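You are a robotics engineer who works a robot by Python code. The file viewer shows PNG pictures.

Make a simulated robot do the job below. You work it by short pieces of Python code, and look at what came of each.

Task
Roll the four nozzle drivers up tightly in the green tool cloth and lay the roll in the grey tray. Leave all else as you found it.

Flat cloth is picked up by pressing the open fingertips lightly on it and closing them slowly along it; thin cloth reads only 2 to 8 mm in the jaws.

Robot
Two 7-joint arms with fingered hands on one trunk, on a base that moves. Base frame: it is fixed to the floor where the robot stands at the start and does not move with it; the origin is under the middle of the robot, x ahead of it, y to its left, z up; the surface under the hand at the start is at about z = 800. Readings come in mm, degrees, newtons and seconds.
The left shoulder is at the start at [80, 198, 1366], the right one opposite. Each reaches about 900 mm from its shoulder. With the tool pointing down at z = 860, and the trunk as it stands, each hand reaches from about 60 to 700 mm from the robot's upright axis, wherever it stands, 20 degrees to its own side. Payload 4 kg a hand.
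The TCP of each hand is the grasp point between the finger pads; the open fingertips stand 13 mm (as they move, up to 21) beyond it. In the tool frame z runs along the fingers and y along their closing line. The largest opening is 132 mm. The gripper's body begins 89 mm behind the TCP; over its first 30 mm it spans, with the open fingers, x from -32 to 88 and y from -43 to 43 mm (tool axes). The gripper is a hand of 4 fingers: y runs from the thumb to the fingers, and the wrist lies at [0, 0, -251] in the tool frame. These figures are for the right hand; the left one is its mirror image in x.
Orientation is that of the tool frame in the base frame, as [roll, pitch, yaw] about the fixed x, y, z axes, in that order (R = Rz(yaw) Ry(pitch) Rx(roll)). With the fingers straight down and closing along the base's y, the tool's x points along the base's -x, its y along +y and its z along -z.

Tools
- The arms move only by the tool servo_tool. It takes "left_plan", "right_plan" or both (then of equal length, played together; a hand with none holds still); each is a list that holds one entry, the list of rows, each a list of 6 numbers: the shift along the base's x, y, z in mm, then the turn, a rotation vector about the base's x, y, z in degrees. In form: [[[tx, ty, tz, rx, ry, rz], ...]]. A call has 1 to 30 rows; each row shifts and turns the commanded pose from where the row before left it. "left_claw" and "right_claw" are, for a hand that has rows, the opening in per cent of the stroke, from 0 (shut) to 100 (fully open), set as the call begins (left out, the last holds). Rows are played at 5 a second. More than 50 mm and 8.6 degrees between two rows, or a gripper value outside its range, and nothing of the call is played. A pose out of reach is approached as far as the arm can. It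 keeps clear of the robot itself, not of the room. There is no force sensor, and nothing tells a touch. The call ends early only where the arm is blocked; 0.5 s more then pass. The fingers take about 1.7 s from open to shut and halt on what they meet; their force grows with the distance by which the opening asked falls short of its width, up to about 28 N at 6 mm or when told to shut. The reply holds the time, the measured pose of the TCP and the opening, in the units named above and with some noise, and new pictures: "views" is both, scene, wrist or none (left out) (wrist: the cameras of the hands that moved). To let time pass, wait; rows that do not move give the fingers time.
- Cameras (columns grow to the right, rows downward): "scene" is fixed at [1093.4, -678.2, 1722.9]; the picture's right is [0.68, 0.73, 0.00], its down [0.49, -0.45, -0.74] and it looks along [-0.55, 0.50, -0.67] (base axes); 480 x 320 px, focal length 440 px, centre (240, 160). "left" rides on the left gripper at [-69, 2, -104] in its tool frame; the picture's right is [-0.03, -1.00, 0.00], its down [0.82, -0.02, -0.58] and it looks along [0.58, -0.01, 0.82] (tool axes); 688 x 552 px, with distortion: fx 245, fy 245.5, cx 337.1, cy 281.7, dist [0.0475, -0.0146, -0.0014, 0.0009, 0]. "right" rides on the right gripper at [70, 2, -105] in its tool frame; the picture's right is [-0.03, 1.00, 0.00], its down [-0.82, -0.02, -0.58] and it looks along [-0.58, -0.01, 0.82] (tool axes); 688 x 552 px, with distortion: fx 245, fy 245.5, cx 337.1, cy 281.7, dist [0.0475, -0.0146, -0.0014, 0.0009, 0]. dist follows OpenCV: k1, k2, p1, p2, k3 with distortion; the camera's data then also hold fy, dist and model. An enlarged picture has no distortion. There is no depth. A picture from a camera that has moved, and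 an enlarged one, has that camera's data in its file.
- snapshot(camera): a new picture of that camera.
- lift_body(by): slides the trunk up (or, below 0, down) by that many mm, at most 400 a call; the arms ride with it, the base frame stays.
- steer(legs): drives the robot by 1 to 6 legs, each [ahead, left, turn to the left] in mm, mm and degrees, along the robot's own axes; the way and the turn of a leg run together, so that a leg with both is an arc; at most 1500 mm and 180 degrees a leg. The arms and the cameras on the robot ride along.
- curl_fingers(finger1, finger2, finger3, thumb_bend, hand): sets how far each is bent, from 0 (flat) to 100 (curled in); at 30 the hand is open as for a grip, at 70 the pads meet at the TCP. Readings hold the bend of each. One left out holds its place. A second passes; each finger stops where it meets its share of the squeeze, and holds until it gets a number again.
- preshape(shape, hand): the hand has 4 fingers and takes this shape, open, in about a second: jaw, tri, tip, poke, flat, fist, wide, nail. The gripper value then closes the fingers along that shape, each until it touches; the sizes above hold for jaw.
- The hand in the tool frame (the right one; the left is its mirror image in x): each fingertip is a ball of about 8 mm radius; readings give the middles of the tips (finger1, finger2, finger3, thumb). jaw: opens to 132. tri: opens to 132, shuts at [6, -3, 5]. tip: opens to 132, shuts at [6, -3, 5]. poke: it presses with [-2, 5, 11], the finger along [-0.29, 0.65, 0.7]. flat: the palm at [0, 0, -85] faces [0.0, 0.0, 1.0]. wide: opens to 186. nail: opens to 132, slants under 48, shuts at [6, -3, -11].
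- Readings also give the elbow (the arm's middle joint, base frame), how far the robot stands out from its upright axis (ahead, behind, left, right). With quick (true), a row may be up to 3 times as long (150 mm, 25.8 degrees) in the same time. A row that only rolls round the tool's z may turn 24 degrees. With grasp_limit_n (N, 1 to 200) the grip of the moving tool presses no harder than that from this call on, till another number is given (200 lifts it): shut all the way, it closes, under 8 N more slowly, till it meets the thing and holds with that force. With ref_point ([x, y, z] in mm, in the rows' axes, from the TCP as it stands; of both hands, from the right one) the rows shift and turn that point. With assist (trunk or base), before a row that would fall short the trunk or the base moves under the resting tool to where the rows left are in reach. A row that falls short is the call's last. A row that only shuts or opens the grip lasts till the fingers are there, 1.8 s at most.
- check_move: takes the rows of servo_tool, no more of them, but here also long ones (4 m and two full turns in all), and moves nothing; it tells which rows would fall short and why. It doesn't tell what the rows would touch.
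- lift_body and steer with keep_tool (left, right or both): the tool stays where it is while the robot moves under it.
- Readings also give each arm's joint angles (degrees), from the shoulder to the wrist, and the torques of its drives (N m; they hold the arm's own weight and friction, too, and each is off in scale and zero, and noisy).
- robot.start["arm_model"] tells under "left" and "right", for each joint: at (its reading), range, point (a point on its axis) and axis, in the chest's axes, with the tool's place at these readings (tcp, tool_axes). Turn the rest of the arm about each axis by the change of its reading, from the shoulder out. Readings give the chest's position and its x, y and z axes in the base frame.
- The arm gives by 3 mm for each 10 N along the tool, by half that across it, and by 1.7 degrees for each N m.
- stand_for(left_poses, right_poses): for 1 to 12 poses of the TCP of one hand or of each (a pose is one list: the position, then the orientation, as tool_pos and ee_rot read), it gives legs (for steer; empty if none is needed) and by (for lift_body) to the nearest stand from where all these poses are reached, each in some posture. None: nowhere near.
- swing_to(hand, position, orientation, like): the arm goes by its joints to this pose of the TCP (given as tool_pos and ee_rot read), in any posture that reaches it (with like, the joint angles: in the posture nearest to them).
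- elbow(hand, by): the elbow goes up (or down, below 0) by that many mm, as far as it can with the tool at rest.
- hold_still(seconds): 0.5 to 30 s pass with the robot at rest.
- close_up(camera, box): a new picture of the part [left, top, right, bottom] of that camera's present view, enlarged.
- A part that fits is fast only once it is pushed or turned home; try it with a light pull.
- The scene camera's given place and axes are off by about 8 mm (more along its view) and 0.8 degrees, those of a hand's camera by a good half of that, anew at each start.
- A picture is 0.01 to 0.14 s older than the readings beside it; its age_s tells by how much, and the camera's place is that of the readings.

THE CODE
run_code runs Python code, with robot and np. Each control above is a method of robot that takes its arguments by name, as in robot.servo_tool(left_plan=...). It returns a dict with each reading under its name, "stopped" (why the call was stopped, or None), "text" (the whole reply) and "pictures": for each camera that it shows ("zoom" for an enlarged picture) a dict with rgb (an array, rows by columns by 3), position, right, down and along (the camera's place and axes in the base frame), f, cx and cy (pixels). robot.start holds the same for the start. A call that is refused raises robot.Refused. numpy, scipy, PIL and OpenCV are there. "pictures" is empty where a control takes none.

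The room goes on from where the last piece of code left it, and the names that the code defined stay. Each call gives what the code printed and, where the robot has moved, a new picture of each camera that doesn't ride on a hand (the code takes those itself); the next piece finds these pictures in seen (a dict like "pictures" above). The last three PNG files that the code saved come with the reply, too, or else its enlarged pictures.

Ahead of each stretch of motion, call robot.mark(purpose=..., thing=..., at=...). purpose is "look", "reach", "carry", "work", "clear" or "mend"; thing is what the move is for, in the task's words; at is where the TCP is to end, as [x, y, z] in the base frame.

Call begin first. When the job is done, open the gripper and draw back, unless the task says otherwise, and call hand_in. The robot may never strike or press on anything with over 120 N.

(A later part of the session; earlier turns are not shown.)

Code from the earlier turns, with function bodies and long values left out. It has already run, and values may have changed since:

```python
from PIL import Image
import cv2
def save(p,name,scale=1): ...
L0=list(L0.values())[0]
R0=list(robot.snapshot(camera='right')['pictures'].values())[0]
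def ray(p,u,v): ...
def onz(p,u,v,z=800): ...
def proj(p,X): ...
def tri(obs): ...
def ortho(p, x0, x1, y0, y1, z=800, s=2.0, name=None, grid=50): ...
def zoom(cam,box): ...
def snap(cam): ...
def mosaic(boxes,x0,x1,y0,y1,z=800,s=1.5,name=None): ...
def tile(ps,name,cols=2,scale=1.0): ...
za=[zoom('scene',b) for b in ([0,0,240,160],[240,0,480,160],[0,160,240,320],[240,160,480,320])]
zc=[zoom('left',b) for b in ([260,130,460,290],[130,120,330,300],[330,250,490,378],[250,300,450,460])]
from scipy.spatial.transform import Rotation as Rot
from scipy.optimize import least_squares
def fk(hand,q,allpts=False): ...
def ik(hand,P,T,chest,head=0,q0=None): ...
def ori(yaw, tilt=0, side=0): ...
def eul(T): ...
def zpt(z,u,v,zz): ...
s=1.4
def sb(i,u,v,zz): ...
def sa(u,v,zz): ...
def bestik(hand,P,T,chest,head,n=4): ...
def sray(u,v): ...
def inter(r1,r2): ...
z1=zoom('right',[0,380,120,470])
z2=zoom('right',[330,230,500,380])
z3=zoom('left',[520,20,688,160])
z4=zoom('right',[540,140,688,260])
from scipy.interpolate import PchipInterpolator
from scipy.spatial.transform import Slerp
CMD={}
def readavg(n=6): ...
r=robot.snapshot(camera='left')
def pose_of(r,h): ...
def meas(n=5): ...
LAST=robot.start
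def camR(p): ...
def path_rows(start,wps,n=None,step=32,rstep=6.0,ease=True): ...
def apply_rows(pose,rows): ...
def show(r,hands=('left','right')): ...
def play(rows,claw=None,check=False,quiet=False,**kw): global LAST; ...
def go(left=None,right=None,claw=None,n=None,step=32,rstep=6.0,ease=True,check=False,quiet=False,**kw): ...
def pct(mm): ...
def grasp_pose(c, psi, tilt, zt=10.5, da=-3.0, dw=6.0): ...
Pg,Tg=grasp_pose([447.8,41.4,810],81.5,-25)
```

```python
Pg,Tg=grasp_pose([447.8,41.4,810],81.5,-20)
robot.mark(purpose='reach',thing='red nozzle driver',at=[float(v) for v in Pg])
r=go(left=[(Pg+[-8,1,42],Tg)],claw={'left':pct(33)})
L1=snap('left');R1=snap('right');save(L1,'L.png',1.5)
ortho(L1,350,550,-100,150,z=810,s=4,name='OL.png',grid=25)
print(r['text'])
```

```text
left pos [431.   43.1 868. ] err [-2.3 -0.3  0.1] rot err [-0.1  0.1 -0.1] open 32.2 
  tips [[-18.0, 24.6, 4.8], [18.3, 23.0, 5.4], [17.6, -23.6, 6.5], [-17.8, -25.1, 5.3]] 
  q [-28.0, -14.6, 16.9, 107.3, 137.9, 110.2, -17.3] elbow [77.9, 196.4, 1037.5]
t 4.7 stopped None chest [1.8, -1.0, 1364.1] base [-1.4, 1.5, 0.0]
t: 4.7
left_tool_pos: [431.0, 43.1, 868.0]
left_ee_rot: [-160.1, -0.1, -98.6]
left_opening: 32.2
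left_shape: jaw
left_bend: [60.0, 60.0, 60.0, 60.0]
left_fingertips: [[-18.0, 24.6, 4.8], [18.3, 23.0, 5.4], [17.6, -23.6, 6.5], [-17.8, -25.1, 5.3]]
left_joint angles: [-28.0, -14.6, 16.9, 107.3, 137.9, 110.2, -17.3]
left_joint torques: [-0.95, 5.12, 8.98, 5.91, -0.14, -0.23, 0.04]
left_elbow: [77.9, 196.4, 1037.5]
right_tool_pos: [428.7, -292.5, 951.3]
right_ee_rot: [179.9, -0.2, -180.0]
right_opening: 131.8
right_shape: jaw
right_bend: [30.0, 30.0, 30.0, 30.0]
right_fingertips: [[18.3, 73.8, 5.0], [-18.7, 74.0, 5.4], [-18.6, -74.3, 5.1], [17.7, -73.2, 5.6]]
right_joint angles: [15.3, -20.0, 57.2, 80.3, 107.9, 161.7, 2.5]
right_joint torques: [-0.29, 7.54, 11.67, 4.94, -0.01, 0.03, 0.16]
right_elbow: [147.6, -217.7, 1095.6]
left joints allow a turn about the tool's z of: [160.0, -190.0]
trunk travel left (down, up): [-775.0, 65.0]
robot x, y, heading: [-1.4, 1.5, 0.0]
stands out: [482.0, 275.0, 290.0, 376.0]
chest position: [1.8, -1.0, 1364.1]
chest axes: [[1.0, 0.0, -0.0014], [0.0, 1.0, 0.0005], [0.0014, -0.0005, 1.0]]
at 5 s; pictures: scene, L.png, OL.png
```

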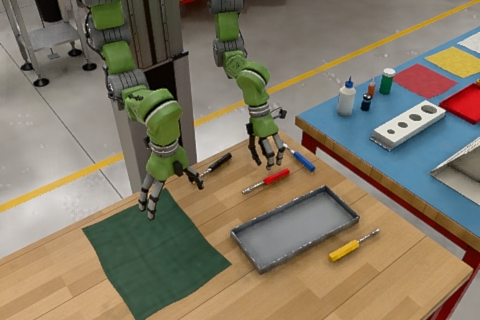

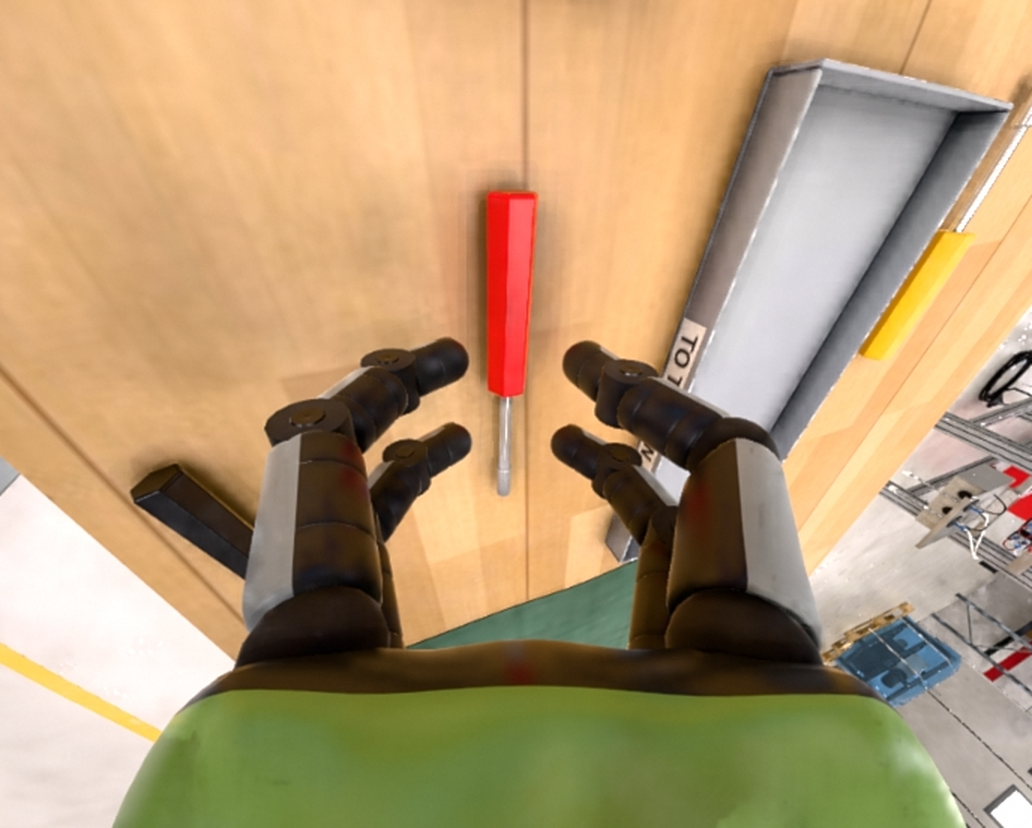

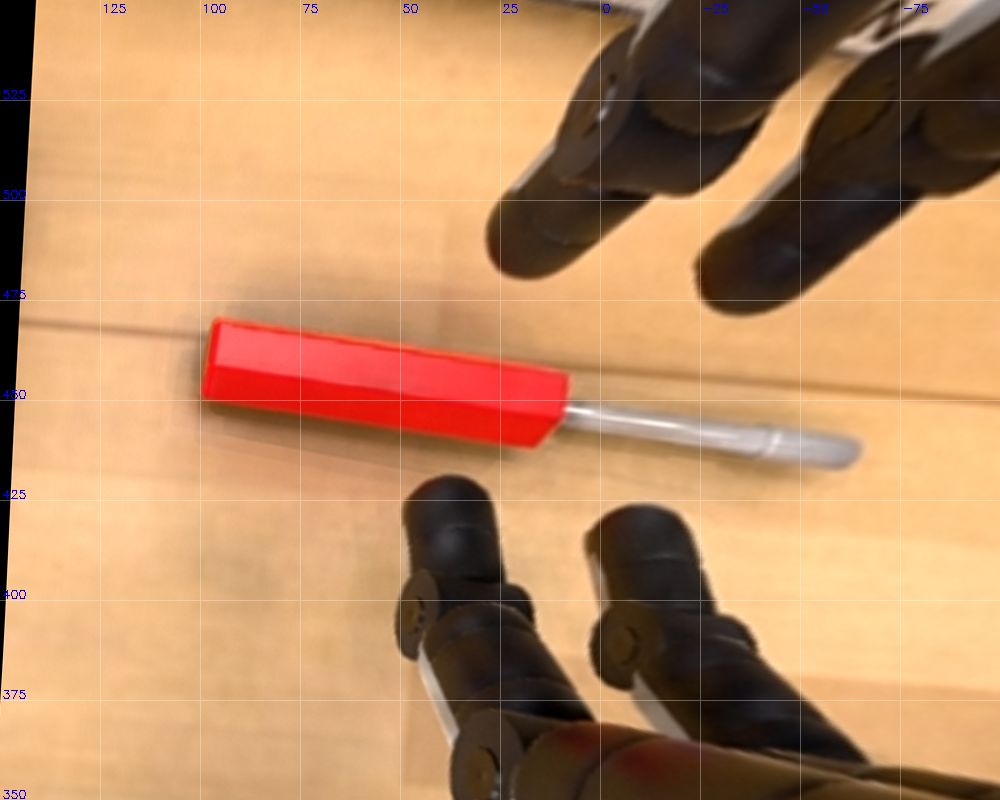

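```python
P1,T1=pose_of(r,'left'); print(T1.T@(L1['position']-P1))
def tipsbase(r,h):
    P,T=pose_of(r,h);return P+np.array(r[h+'_fingertips'])@T.T
def draw_ball(im,p,X,rad,col=(0,255,0)):
    d=X-p['position'];d/=np.linalg.norm(d);a=np.cross(d,[0,0,1.]);a/=np.linalg.norm(a);b=np.cross(d,a)
    th=np.linspace(0,2*np.pi,40);uv=proj(p,X+rad*(np.outer(np.cos(th),a)+np.outer(np.sin(th),b)))
    cv2.polylines(im,[(uv*16).astype(np.int32)],True,col,1,cv2.LINE_AA,4)
zt1=zoom('left',[255,200,435,345]); zr1=zoom('left',[250,115,440,340])
im=zt1['rgb'].copy()
nom=np.array([[-18,24,5.3],[18,24,5.3],[18,-24,5.3],[-18,-24,5.3]])
for X in P1+nom@T1.T: draw_ball(im,zt1,X,8)
Image.fromarray(im).resize((im.shape[1]*2,im.shape[0]*2),Image.LANCZOS).save('A.png')
def up(p,k):
    q=dict(p);q['rgb']=cv2.resize(p['rgb'],None,fx=k,fy=k,interpolation=cv2.INTER_CUBIC)
    q['f']=p['f']*k;q['fy']=p.get('fy',p['f'])*k;q['cx']=(p['cx']+0.5)*k-0.5;q['cy']=(p['cy']+0.5)*k-0.5;return q
U=up(L0,3);im=U['rgb'].copy();P0,T0=pose_of(robot.start,'left')
for X in P0+np.array([[-18,74,5.2],[18,74,5.2],[18,-74,5.2],[-18,-74,5.2]])@T0.T: draw_ball(im,U,X,8)
Image.fromarray(im[620:1000,450:1650]).save('B.png')
save(zr1,'C.png',1.6)
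```

```text
[ -69.6469215     3.1101257  -104.73420379]
at 5 s; pictures: A.png, B.png, C.png
```

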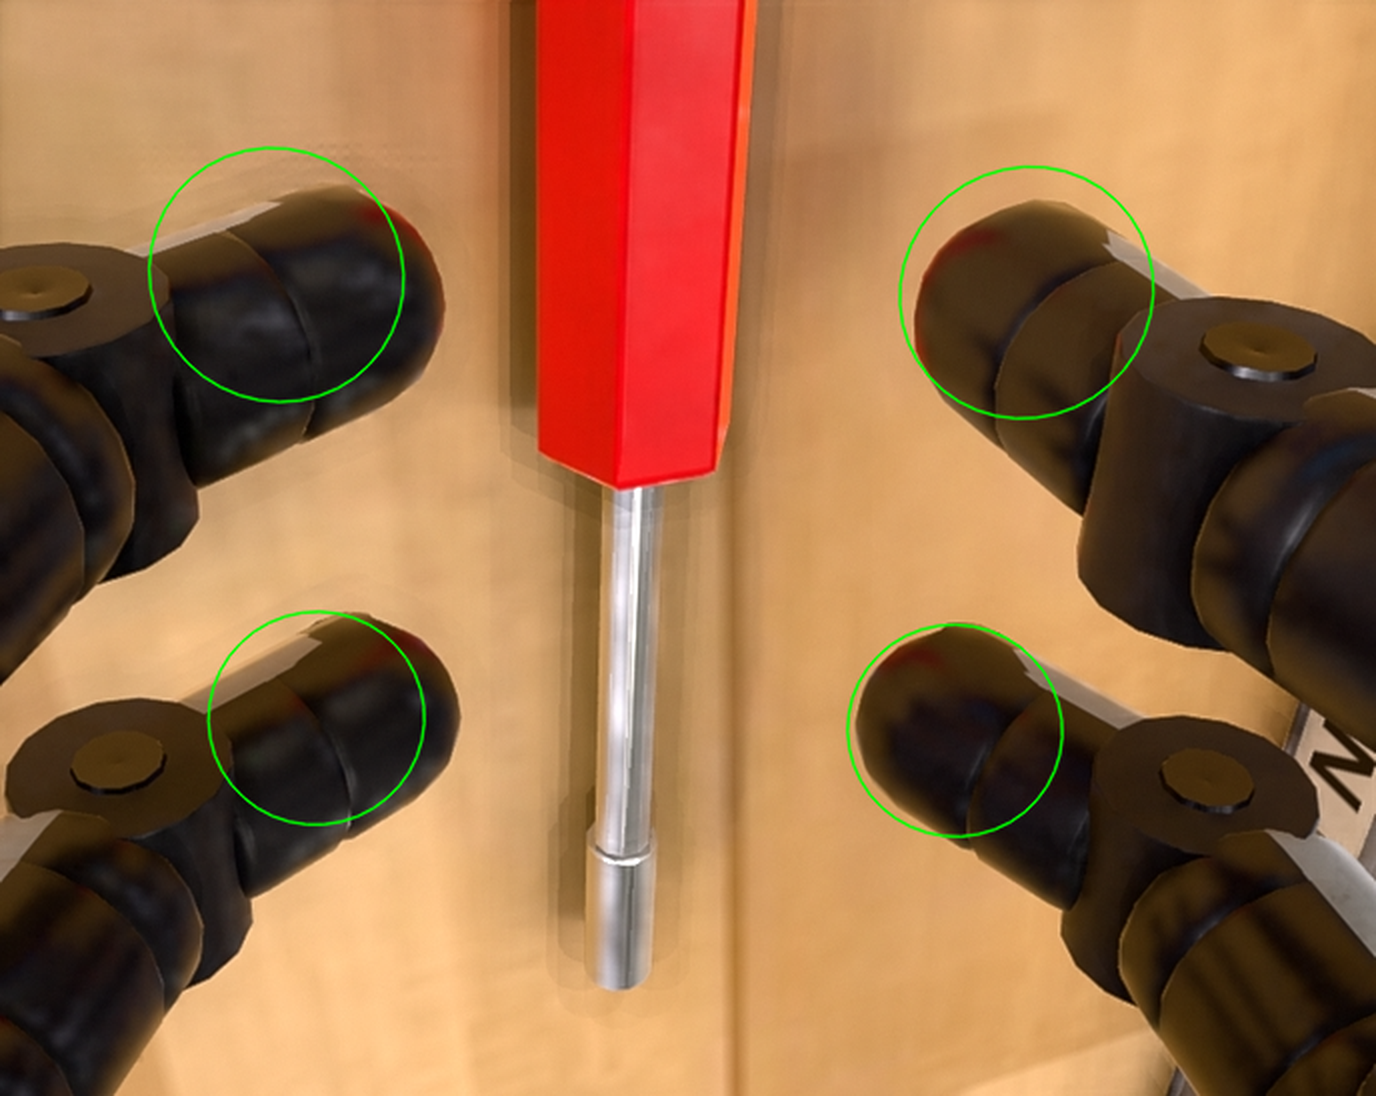

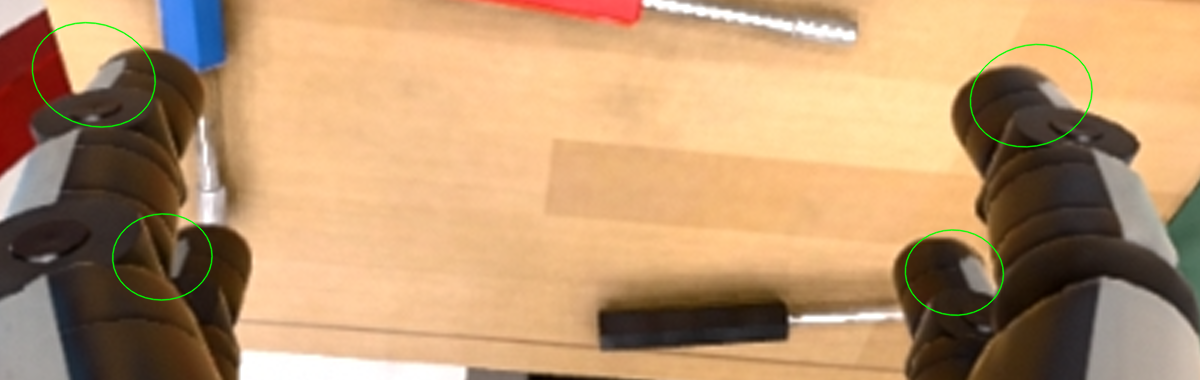

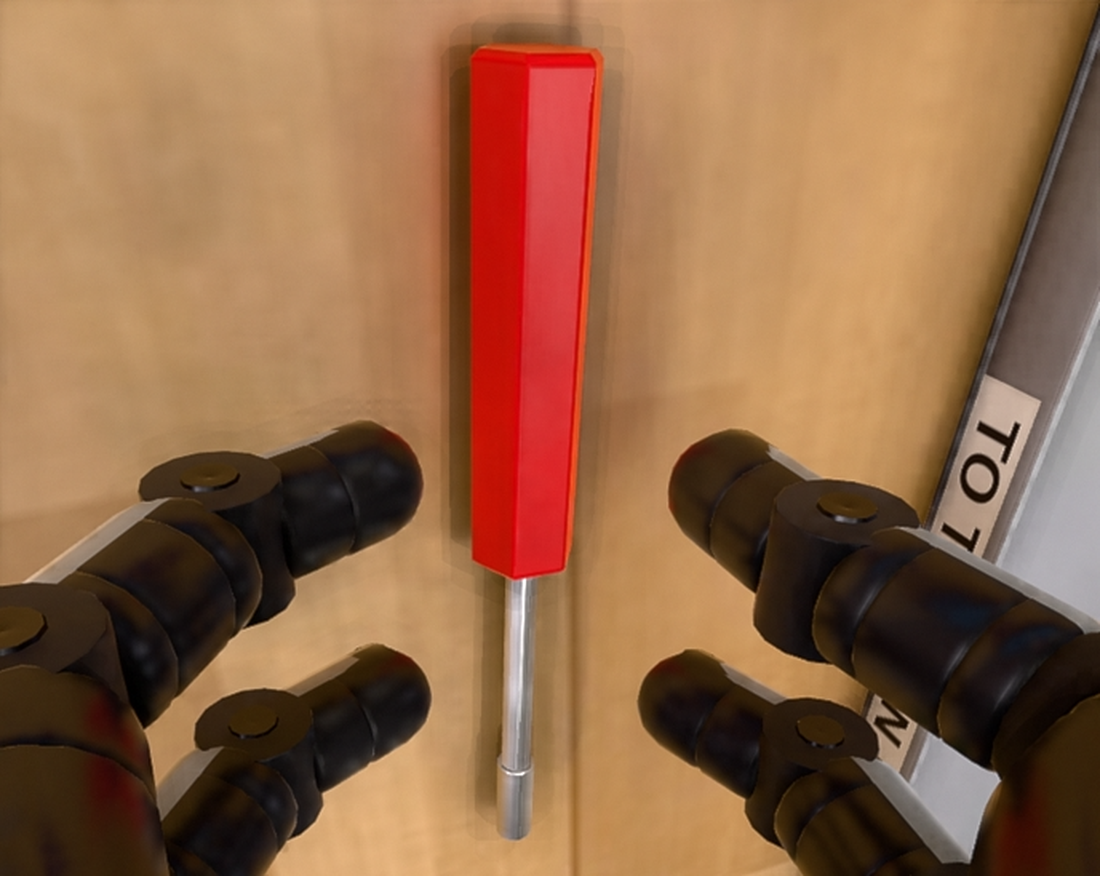

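```python
NOMP={'left':np.array([-69.2,2.0,-104.5]),'right':np.array([69.5,1.8,-104.8])}
NOMR={'left':Rot.from_matrix([T0.T@camR(L0),T1.T@camR(L1)]).mean().as_matrix(),'right':pose_of(robot.start,'right')[1].T@camR(R0)}
MC={'left':np.zeros(6),'right':np.zeros(6)}
def tool_from_cam(p,h):
    T=camR(p)@NOMR[h].T;return p['position']-T@NOMP[h],T
def fix(p,h,mc=None,dv=None):
    mc=MC[h] if mc is None else mc
    R=camR(p);T=R@NOMR[h].T
    q=dict(p);q['position']=p['position']+T@mc[:3]
    R=T@Rot.from_rotvec(np.radians(mc[3:])).as_matrix()@T.T@R
    if dv is not None:
        q['position']=q['position']+dv[:3];R=Rot.from_rotvec(np.radians(dv[3:])).as_matrix()@R
    q['right'],q['down'],q['along']=R.T;return q
print(tool_from_cam(L1,'left')[0],CMD['left'][0],tool_from_cam(L0,'left')[0])
Z2=up(zt1,2)
tipobs=[(Z2,[-18,24.1,5.3],[(345,186),(400,212),(432,255),(445,305),(432,360),(395,395)]),
(Z2,[-18,-24.1,5.3],[(1040,200),(985,212),(940,250),(916,305),(920,360),(950,400)]),
(Z2,[18,24.1,5.3],[(360,613),(410,628),(445,665),(461,715),(448,765),(415,797)]),
(Z2,[18,-24.1,5.3],[(955,623),(905,640),(870,675),(855,725),(868,772),(900,802)])]
off=np.array([450,620])
tipobs+=[(U,[-18,74,5.2],np.array([(150,50),(178,58),(198,78),(205,100),(200,120)])+off),
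(U,[-18,-74,5.2],np.array([(1005,67),(975,76),(956,95),(951,118),(958,140)])+off),
(U,[18,74,5.2],np.array([(215,225),(238,232),(250,250),(250,270)])+off),
(U,[18,-74,5.2],np.array([(940,238),(912,245),(897,262),(894,280)])+off)]
tiprays=[]
for p,X,pts in tipobs:
    Pt,Tt=tool_from_cam(L1 if p is Z2 else L0,'left')
    for u,v in pts:
        o,d=ray(p,float(u),float(v));tiprays.append((Tt.T@d,np.array(X,float)))
def tipres(mc,rad,h='left',rays=None):
    o=NOMP[h]+mc[:3];R=Rot.from_rotvec(np.radians(mc[3:])).as_matrix()
    return np.array([np.linalg.norm(np.cross(R@d,X-o))-rad for d,X in (rays or tiprays)])
f=lambda x:np.r_[tipres(x[:6],x[6])/0.5,x[:3]/3,x[3:6]/0.35,(x[6]-8)/0.5]
s_=least_squares(f,np.r_[np.zeros(6),8]);print(np.round(s_.x,2),np.round(tipres(s_.x[:6],s_.x[6]),1))
MC['left']=s_.x[:6]
a=ortho(fix(L0,'left'),250,600,-250,220,z=800,s=2,grid=50);b=ortho(fix(L1,'left'),250,600,-250,220,z=800,s=2,grid=50)
tile([a,b],'A.png',cols=1)
```

```text
[430.32224197  43.71166752 867.94097493] [433.28118726  43.37424309 867.86677252] [457.74406696  41.39190562 960.43356264]
[-6.06  2.87 -8.32  0.07 -0.14  0.07  7.93] [ 0.3  0.1 -0.  -0.  -0.  -0.4  0.3  0.  -0.3 -0.4 -0.4 -0.6  0.2  0.1
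 -0.1  0.1  0.1 -0.   0.3  0.2  0.2  0.4  0.3 -0.1 -0.3 -0.2 -0.1  0.1
  0.1 -0.1  0.2  0.4  0.2  0.3 -0.6  0.2  0.2  0.2 -0.6 -0.4 -0.1  0.3]
at 5 s; pictures: A.png
```

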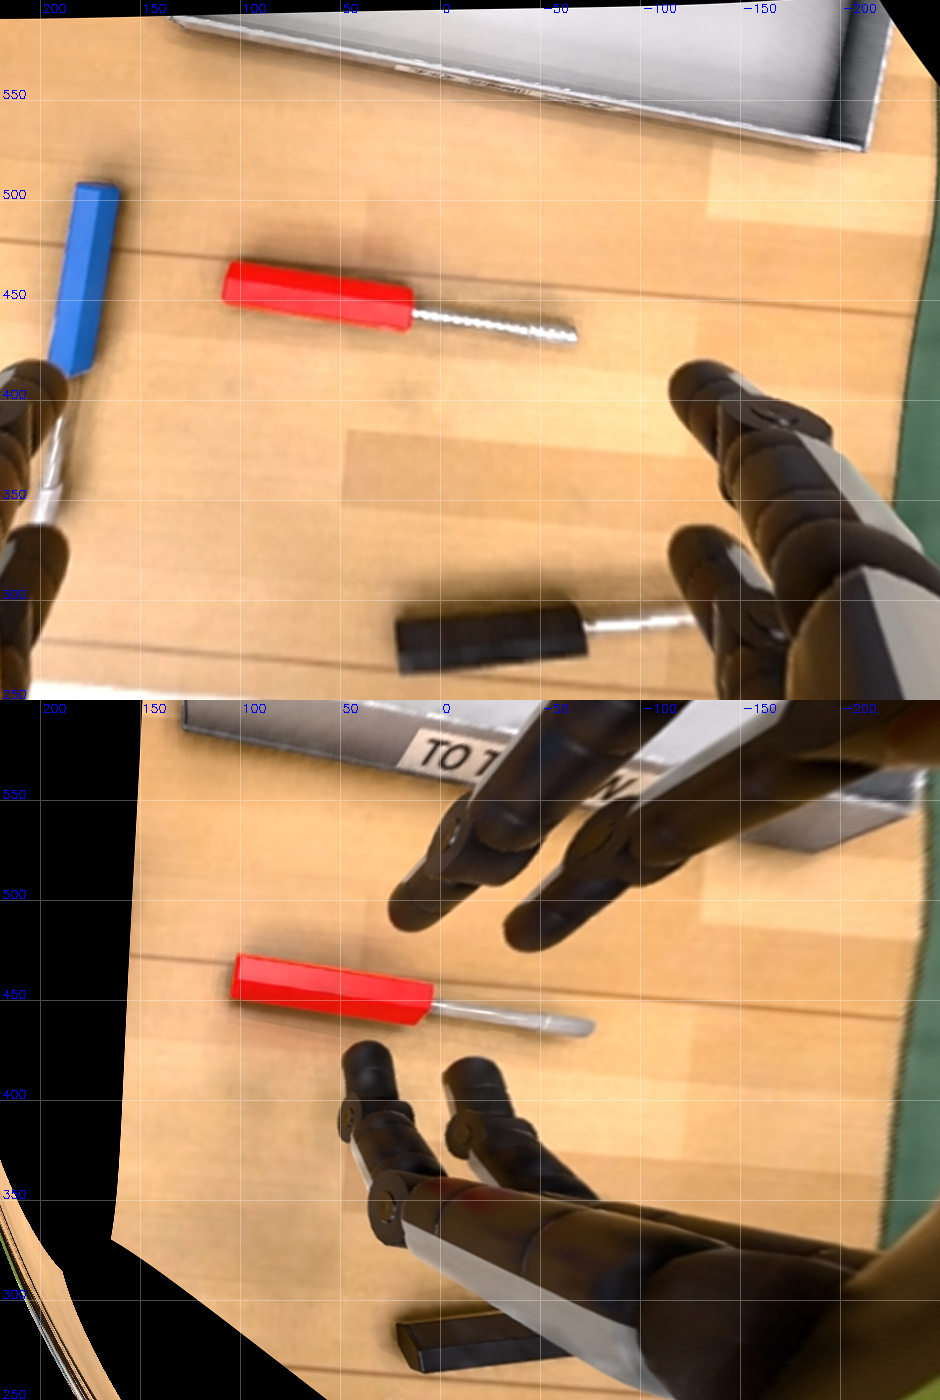

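```python
def woodmask(p):
    im=cv2.GaussianBlur(p['rgb'],(0,0),1).astype(float);R,G,B=im[...,0],im[...,1],im[...,2]
    m=(R>140)&(G>0.62*R)&(G<0.88*R)&(B>0.36*R)&(B<0.72*R)
    return cv2.erode(m.astype(np.uint8),np.ones((9,9)))>0
def hp(p,z,box,s=1.0,sig=(1.3,7)):
    x0,x1,y0,y1=box
    g=dict(p);g['rgb']=np.log(p['rgb'].astype(np.float32).mean(2)+1)
    a=ortho(g,x0,x1,y0,y1,z,s,grid=0)
    g['rgb']=p.setdefault('wm',woodmask(p)).astype(np.float32);m=(ortho(g,x0,x1,y0,y1,z,s,grid=0)>0.99).astype(np.float32)
    bl=lambda k:cv2.GaussianBlur(a*m,(0,0),k)/(cv2.GaussianBlur(m,(0,0),k)+1e-6)
    return (bl(sig[0])-bl(sig[1])),m
for p in (L0,L1,R0): p['wm']=woodmask(p)
box=(255,560,-230,150)
def model(x):
    return fix(L0,'left',x[:6],x[8:14]),fix(L1,'left',x[:6],x[14:20])
x0=np.r_[MC['left'],8,800,np.zeros(12)]
a,b=model(x0);msk=cv2.erode(hp(a,800,box)[1]*hp(b,800,box)[1],np.ones((9,9)))>0
print(msk.sum())
def res(x):
    a,b=model(x);d=(hp(a,x[7],box)[0]-hp(b,x[7],box)[0])[msk]
    return np.r_[d/0.006/6,tipres(x[:6],x[6])/0.6,x[:3]/5,x[3:6]/0.35,(x[6]-8)/0.5,x[8:11]/0.4,x[11:14]/0.08,x[14:17]/0.4,x[17:20]/0.08]
def gn(res,x,steps,it=8):
    for k in range(it):
        r0=res(x);J=np.stack([(res(x+np.eye(len(x))[i]*steps[i])-res(x-np.eye(len(x))[i]*steps[i]))/(2*steps[i]) for i in range(len(x))],1)
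        dx=np.linalg.lstsq(J,-r0,rcond=None)[0];x=x+dx
    return x,np.sqrt(np.diag(np.linalg.inv(J.T@J))),np.std(r0)
st=np.r_[[.5]*3,[.1]*3,.2,.5,([.5]*3+[.1]*3)*2]
x,sd,rr=gn(res,x0,st,6);print(np.round(x,2),np.round(sd,2),rr)
MC['left']=x[:6]
q=fix(up(zr1,1.6),'left');q0=fix(zc[0],'left')
for uv1,uv0 in (((529,68),(66,235)),((591,68),(66,197)),((513,577),(354,283)),((563,568),(360,250))):
    print(tri([(q,*uv1),(q0,*uv0)]))
print('socket',tri([(q,514,772),(q0,535,289)]))
```

```text
38060
[-6.8400e+00  2.8200e+00 -8.3600e+00  6.0000e-02  9.0000e-02  3.0000e-02
  7.8900e+00  7.9831e+02  1.2000e-01 -8.7000e-01  1.0600e+00  9.0000e-02
 -1.6000e-01  3.0000e-02  7.1000e-01  4.2000e-01 -1.0600e+00 -2.3000e-01
 -2.3000e-01 -5.0000e-02] [0.2  0.19 0.3  0.06 0.05 0.05 0.11 0.42 0.23 0.27 0.3  0.06 0.05 0.05
 0.2  0.2  0.3  0.05 0.06 0.05] 0.3040867482690857
(array([454.33713254, 103.6423842 , 818.26544926]), [np.float64(0.110021198281381), np.float64(0.11002119828144595)])
(array([464.80553674, 102.30508347, 817.05462529]), [np.float64(0.5134094681014676), np.float64(0.5134094681015836)])
(array([441.25763347,  16.74529178, 816.83496638]), [np.float64(0.10920437665770236), np.float64(0.10920437665759425)])
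(array([451.7085831 ,  15.82393877, 817.53626741]), [np.float64(0.06155819896715025), np.float64(0.06155819896715745)])
socket (array([437.11342226, -42.82888705, 809.28271859]), [np.float64(0.7978231220659087), np.float64(0.7978231220659089)])
at 5 s; pictures: none, as the robot has not moved
```

```python
TZ=798.8
def sync(h,p=None):
    p=p or snap(h)
    P,T=tool_from_cam(p,h);P2,T2=pose_of(LAST,h)
    new=(0.7*P+0.3*P2,Rot.from_matrix([T,T,T2]).mean().as_matrix())
    print(h,'sync by',np.round(new[0]-CMD[h][0],1));CMD[h]=new
sync('left',L1)
def grasp_pose(c,psi,tilt,zt=5.3,da=-2.75,dw=6.7):
    T=ori(psi,tilt);a=np.array([np.sin(np.radians(psi)),-np.cos(np.radians(psi)),0])
    return np.array(c,float)+a*da+np.array([0,0,dw])-T[:,2]*zt,T
Pg,Tg=grasp_pose([450.7,44.2,TZ+9.3],81.5,-20)
robot.mark(purpose='reach',thing='red nozzle driver',at=[float(v) for v in Pg])
r=go(left=[(Pg+[-3,0.5,15],Tg),(Pg,Tg)],step=12)
print(np.round(tipsbase(r,'left'),1))
L2=snap('left');print(tool_from_cam(L2,'left')[0],Pg)
save(zoom('left',[230,150,450,350]),'A.png',1.4)
```

```text
left sync by [-2.8  0.2  0.1]
left pos [445.7  45.4 821.3] err [-0.5  0.5  1.5] rot err [-0.1  0.1 -0.1] open 32.5 
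  tips [[-18.0, 24.6, 4.8], [18.3, 23.0, 5.4], [17.6, -23.6, 6.5], [-17.8, -25.1, 5.3]] 
  q [-26.3, -11.0, 11.9, 100.4, 143.8, 98.7, -12.5] elbow [83.6, 195.2, 1031.6]
t 6.6 stopped None chest [2.2, -0.5, 1365.0] base [-1.4, 1.5, 0.0]
[[427.1  66.4 808.4]
 [423.4  30.2 808.4]
 [467.2  24.4 823.3]
 [473.5  59.2 824.8]]
[447.09536739  46.11241579 820.73294968] [446.18741063  44.874411   819.78037089]
at 7 s; pictures: scene, A.png
```

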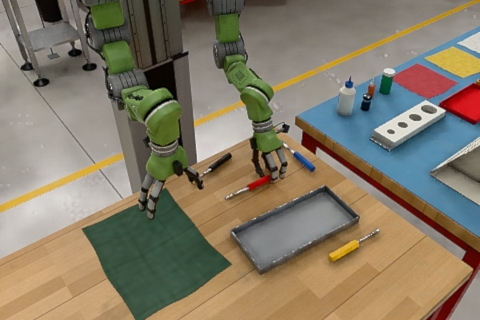

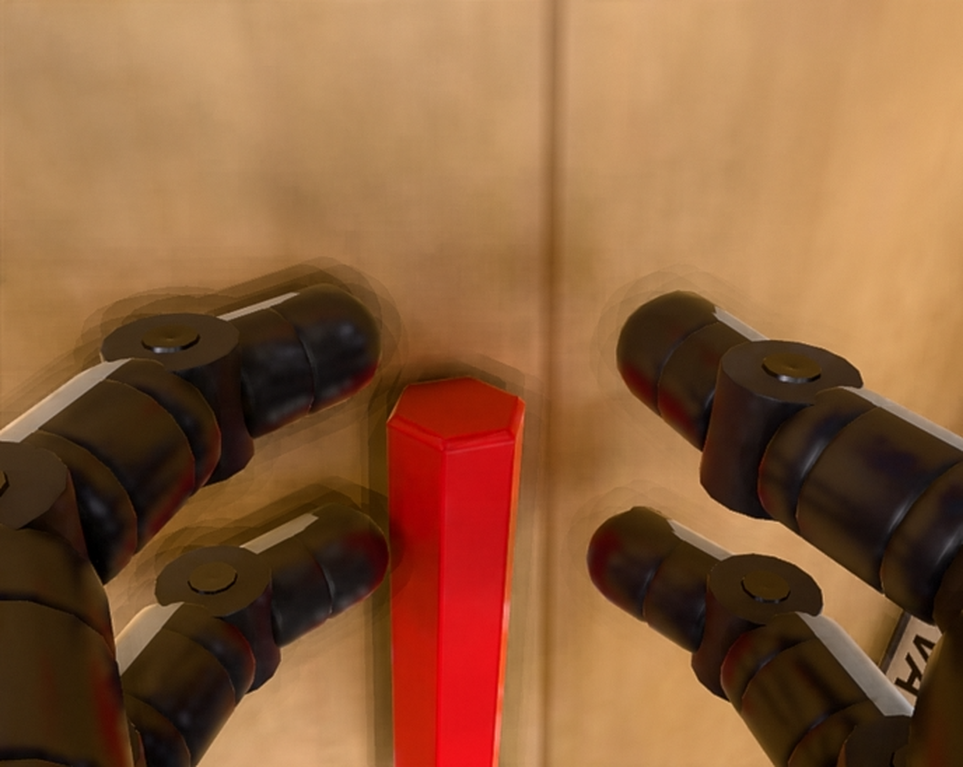

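```python
L2=snap('left');save(L2,'L.png',1.4)
a=ortho(fix(L1,'left'),380,520,-150,130,z=TZ+9.3,s=3,grid=25);b=ortho(fix(L2,'left'),380,520,-150,130,z=TZ+9.3,s=3,grid=25)
R2=snap('right');c=ortho(R2,380,520,-150,130,z=TZ+9.3,s=3,grid=25)
tile([a,b,c],'A.png',cols=1)
save(zoom('scene',[210,140,315,210]),'B.png',2)
print(r['text'])
```

```text
t: 6.6
left_tool_pos: [445.7, 45.4, 821.3]
left_ee_rot: [-160.1, -0.1, -98.6]
left_opening: 32.5
left_shape: jaw
left_bend: [61.0, 61.0, 60.0, 60.0]
left_fingertips: [[-18.0, 24.6, 4.8], [18.3, 23.0, 5.4], [17.6, -23.6, 6.5], [-17.8, -25.1, 5.3]]
left_joint angles: [-26.3, -11.0, 11.9, 100.4, 143.8, 98.7, -12.5]
left_joint torques: [-0.79, 5.95, 7.79, 4.58, -0.05, -0.21, -0.07]
left_elbow: [83.6, 195.2, 1031.6]
right_tool_pos: [428.9, -293.5, 952.9]
right_ee_rot: [-180.0, -0.2, -180.0]
right_opening: 131.8
right_shape: jaw
right_bend: [30.0, 30.0, 30.0, 30.0]
right_fingertips: [[18.3, 73.8, 5.0], [-18.7, 74.0, 5.4], [-18.6, -74.3, 5.1], [17.7, -73.2, 5.6]]
right_joint angles: [15.3, -19.9, 57.1, 80.3, 107.9, 161.7, 2.6]
right_joint torques: [-0.84, 8.31, 11.38, 5.05, -0.06, 0.06, 0.23]
right_elbow: [147.6, -217.7, 1095.6]
left joints allow a turn about the tool's z of: [160.0, -180.0]
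trunk travel left (down, up): [-775.0, 65.0]
robot x, y, heading: [-1.4, 1.5, 0.0]
stands out: [496.0, 275.0, 288.0, 376.0]
chest position: [2.2, -0.5, 1365.0]
chest axes: [[1.0, 0.0001, -0.0006], [-0.0001, 1.0, 0.0004], [0.0006, -0.0004, 1.0]]
at 7 s; pictures: L.png, A.png, B.png
```

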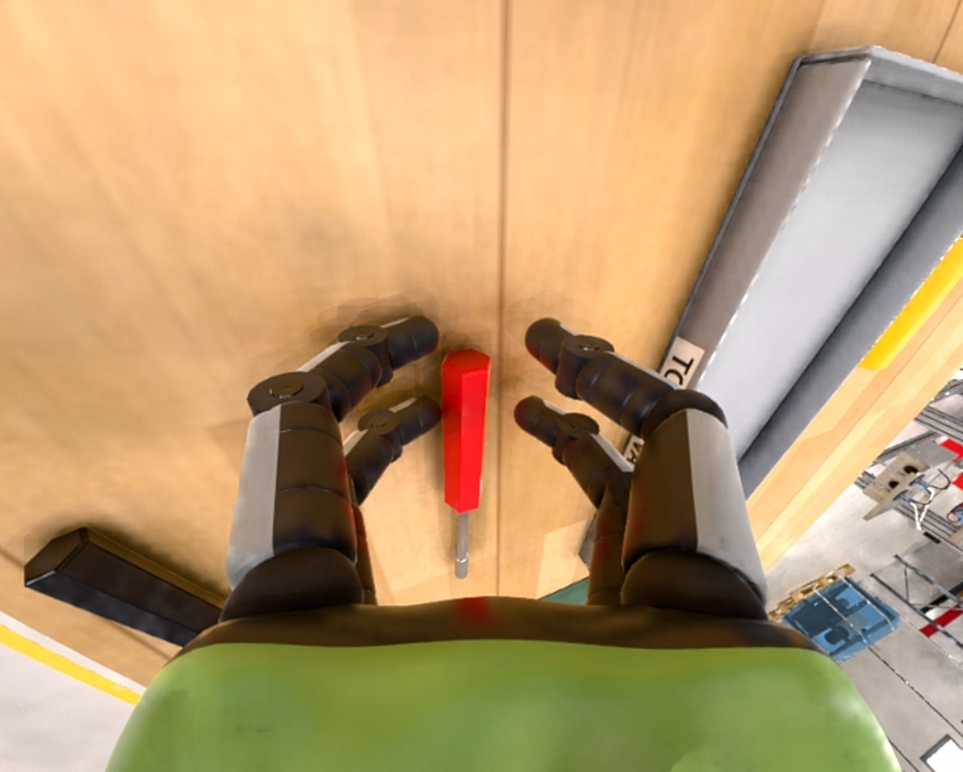

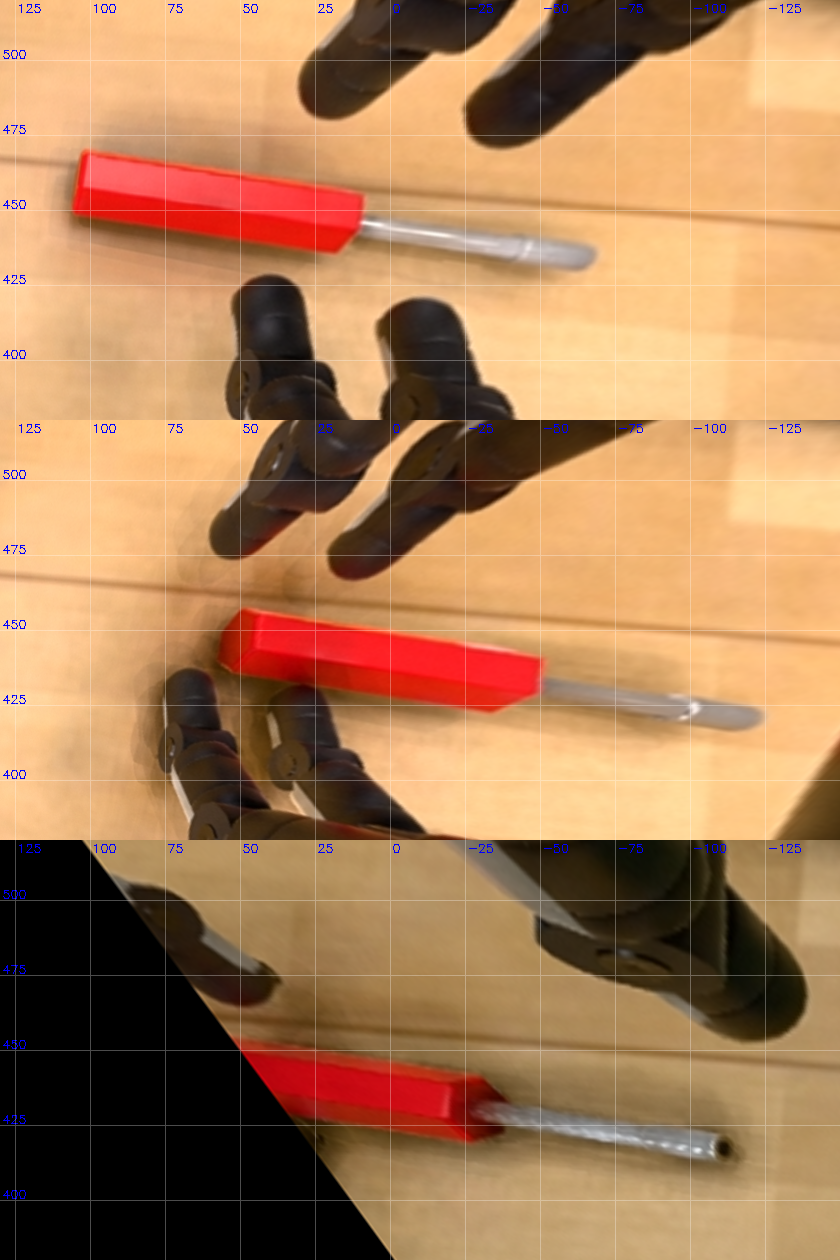

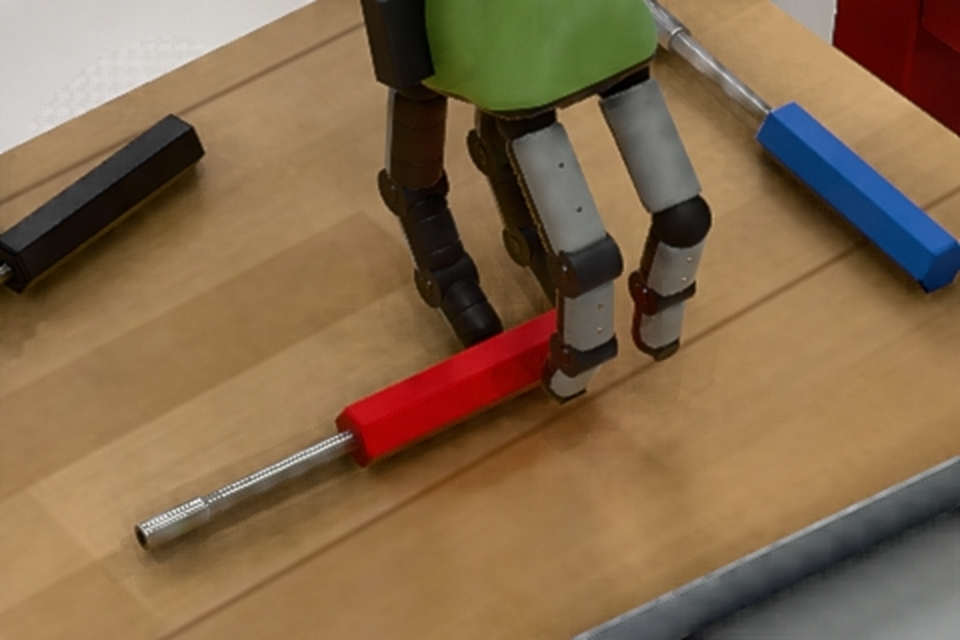

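```python
zz=zoom('left',[280,230,400,420]);save(zz,'A.png',1.6);print(zz['rgb'].shape)
q=fix(L2,'left')
for uv in ((460,513),(478,509)): print(onz(q,uv[0]/1.4,uv[1]/1.4,TZ+18.6))
q=fix(zoom('left',[230,150,450,350]),'left')
for uv in ((445,451),(510,444)): print(onz(q,uv[0]/1.4,uv[1]/1.4,TZ+18.6))
```

```text
(548, 688, 3)
[428.54483247 -34.96573249 817.4       ]
[438.64478717 -37.69445879 817.4       ]
[441.92121239  50.97179703 817.4       ]
[451.66614938  48.78290386 817.4       ]
at 7 s; pictures: A.png
```

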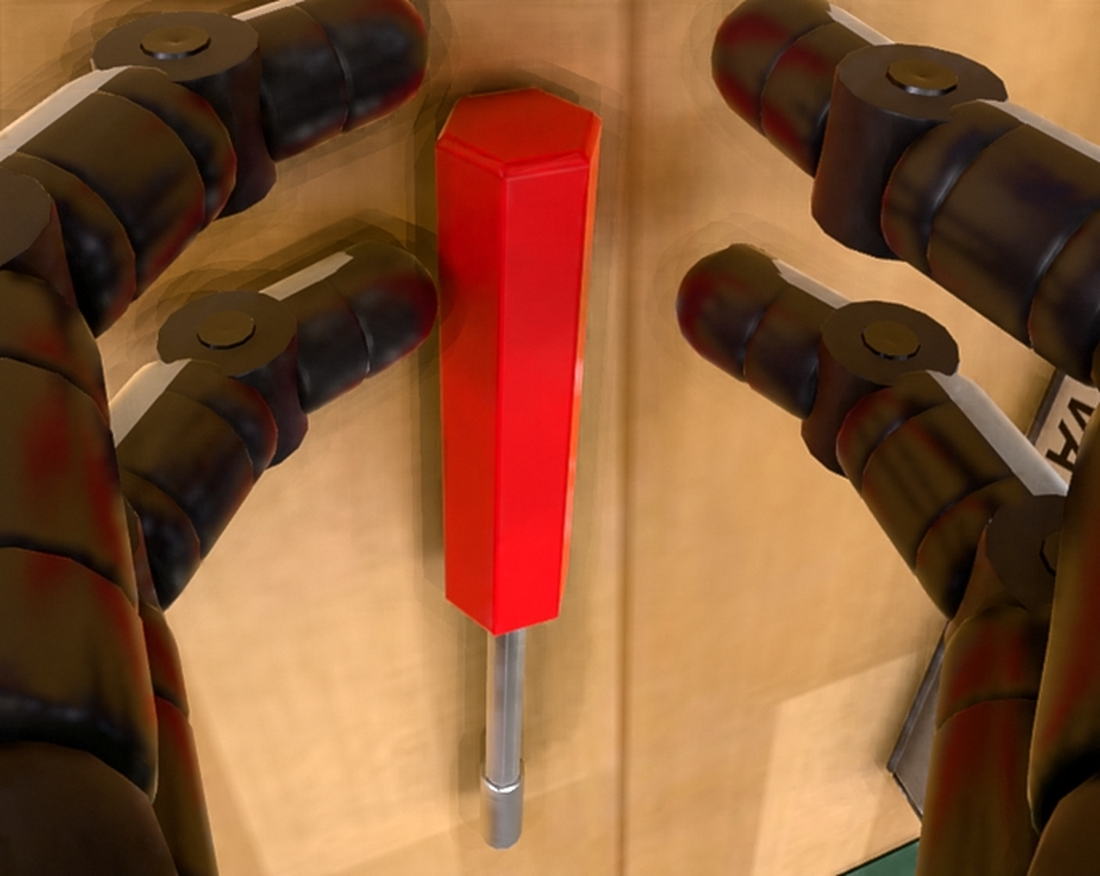

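```python
sync('left',L2)
Pg,Tg=grasp_pose([437.8,-9.3,TZ+9.3],81.4,-20)
robot.mark(purpose='mend',thing='red nozzle driver',at=[float(v) for v in Pg])
c=CMD['left'][0]
r=go(left=[(c+[-6.5,-12,3],Tg),(Pg+[1.8,12,3],Tg),(Pg,Tg)],step=14)
print(np.round(tipsbase(r,'left'),1))
L3=snap('left');print(tool_from_cam(L3,'left')[0],Pg)
save(zoom('left',[230,150,450,350]),'A.png',1.2)
```

```text
left sync by [0.5 1.  1.1]
left pos [433.2 -10.2 821.1] err [-0.1 -1.6  1.3] rot err [0.3 0.1 0. ] open 32.7 
  tips [[-18.0, 24.6, 4.8], [18.3, 23.0, 5.4], [17.6, -23.6, 6.5], [-17.8, -25.1, 5.3]] 
  q [-36.2, -7.8, 11.9, 97.0, 139.5, 100.6, -3.8] elbow [100.7, 183.2, 1032.5]
t 8.2 stopped None chest [2.7, -0.5, 1364.9] base [-1.4, 1.5, 0.0]
[[414.6  10.9 808.3]
 [410.9 -25.3 808.1]
 [454.7 -31.3 822.9]
 [461.    3.6 824.8]]
[433.41531194  -9.06417966 820.4142418 ] [433.28859458  -8.61771408 819.78037089]
at 8 s; pictures: scene, A.png
```

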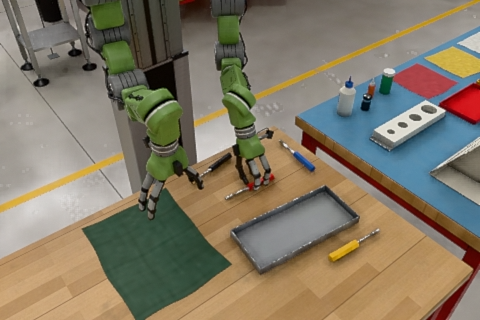

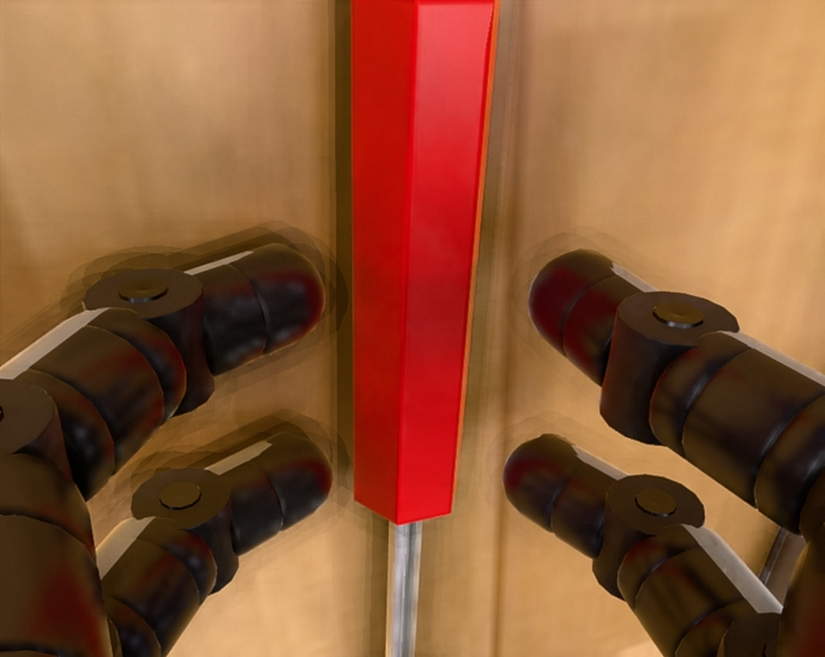

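```python
robot.mark(purpose='reach',thing='red nozzle driver',at=[float(v) for v in Pg])
r=play({'left':[[0]*6]},claw={'left':0},grasp_limit_n=12)
print(r['left_bend'],np.round(tipsbase(r,'left'),1))
z1=zoom('left',[230,150,450,350])
robot.mark(purpose='carry',thing='red nozzle driver',at=[float(v) for v in Pg+[0,-10,60]])
r=go(left=[(Pg+[0,0,20],Tg),(Pg+[0,-10,60],Tg)],step=20)
z2=zoom('left',[230,150,450,350]);tile([z1,z2],'A.png')
```

```text
left pos [434.2 -10.2 817.6] err [ 0.9 -1.6 -2.2] rot err [0.2 0.2 0.1] open 16.1 
  tips [[-18.4, 15.1, 5.5], [18.4, 16.0, 5.2], [18.3, -13.3, 5.0], [-18.1, -14.3, 3.3]] 
  q [-36.1, -7.8, 11.7, 97.0, 139.8, 100.2, -3.5] elbow [100.7, 183.2, 1032.5]
t 9.5 stopped None chest [2.5, 0.4, 1365.1] base [-1.4, 1.5, 0.0]
[66.0, 66.0, 67.0, 65.0] [[424.7   9.9 807.4]
 [418.3 -26.4 807.2]
 [445.5 -30.4 817.3]
 [451.3   5.5 819.4]]
left pos [431.3 -19.4 879.2] err [-2.  -0.8 -0.6] rot err [0.2 0.1 0. ] open 16.1 
  tips [[-18.4, 15.1, 5.5], [18.4, 16.0, 5.2], [18.3, -13.3, 5.0], [-18.1, -14.3, 3.3]] 
  q [-37.5, -8.9, 18.5, 101.6, 132.4, 114.7, -11.0] elbow [112.0, 175.2, 1040.4]
t 10.9 stopped None chest [2.7, 0.3, 1365.1] base [-1.4, 1.5, 0.0]
at 11 s; pictures: scene, A.png
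```

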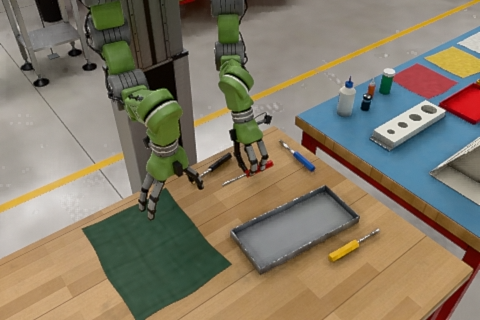

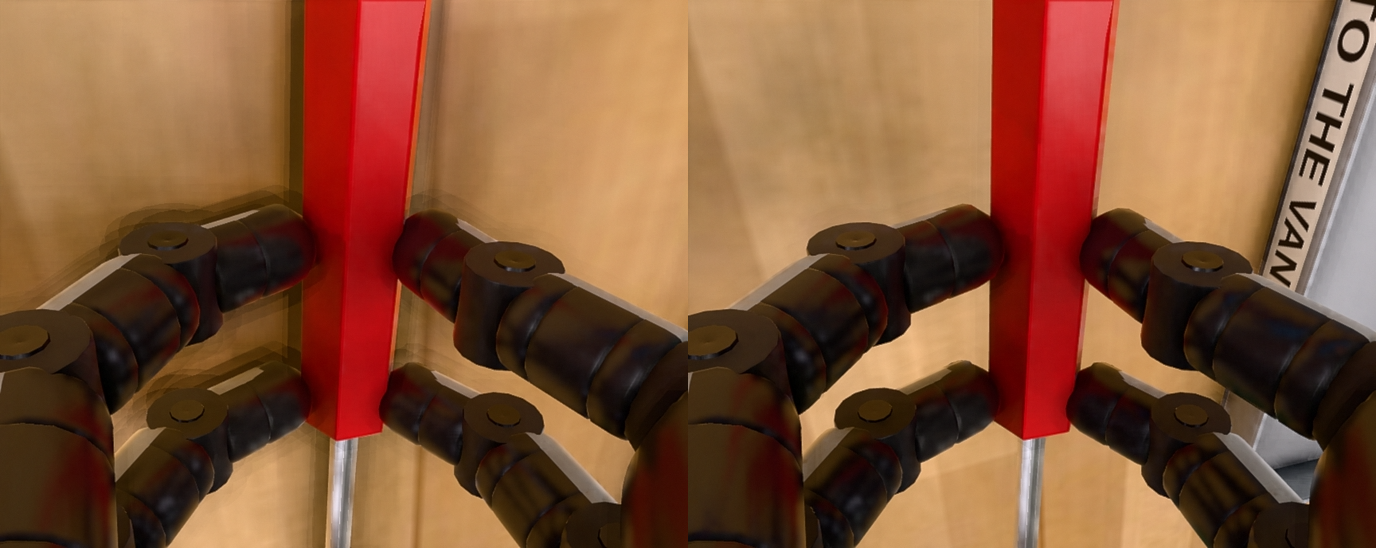

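```python
p=snap('left');P,T=pose_of(r,'left');print(T.T@(p['position']-P))
robot.mark(purpose='carry',thing='red nozzle driver',at=[428,-317,879])
r=robot.steer(legs=[[12,-260,-5]]);LAST=r
print(r['text'])
L4=snap('left');R4=snap('right')
sync('left',L4);sync('right',R4)
tile([L4,R4],'A.png')
a=ortho(fix(L4,'left'),200,650,-560,-160,z=TZ+1.5,s=1.7);b=ortho(R4,200,650,-560,-160,z=TZ+1.5,s=1.7)
tile([a,b],'B.png')
```

```text
[ -70.64721853    0.49170731 -104.45878966]
t: 13.1
left_tool_pos: [429.6, -315.1, 879.9]
left_ee_rot: [-160.1, 0.1, -103.6]
left_opening: 16.1
left_shape: jaw
left_bend: [66.0, 66.0, 67.0, 65.0]
left_fingertips: [[-18.4, 15.1, 5.5], [18.4, 16.0, 5.2], [18.3, -13.3, 5.0], [-18.1, -14.3, 3.3]]
left_joint angles: [-37.5, -8.9, 18.5, 101.5, 132.4, 114.6, -11.0]
left_joint torques: [-1.05, 8.13, 9.57, 5.96, -0.23, -0.29, 0.05]
left_elbow: [127.0, -96.5, 1035.9]
right_tool_pos: [401.1, -587.2, 952.7]
right_ee_rot: [-179.9, -0.1, 174.8]
right_opening: 131.8
right_shape: jaw
right_bend: [30.0, 30.0, 30.0, 30.0]
right_fingertips: [[18.3, 73.8, 5.0], [-18.7, 74.0, 5.4], [-18.6, -74.3, 5.1], [17.7, -73.2, 5.6]]
right_joint angles: [15.2, -20.1, 57.2, 80.4, 107.8, 161.7, 2.6]
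right_joint torques: [0.33, 8.11, 11.86, 5.07, 0.03, -0.03, 0.18]
right_elbow: [131.3, -488.5, 1095.8]
trunk travel left (down, up): [-775.0, 65.0]
robot x, y, heading: [-0.4, -261.4, -5.1]
stands out: [478.0, 275.0, 296.0, 373.0]
chest position: [1.4, -256.5, 1364.7]
chest axes: [[0.9959, -0.0907, -0.0016], [0.0907, 0.9959, -0.002], [0.0018, 0.0018, 1.0]]
left sync by [  -2.9 -296.6   -0.5]
right sync by [ -27.5 -295.1    2.5]
at 13 s; pictures: scene, A.png, B.png
```

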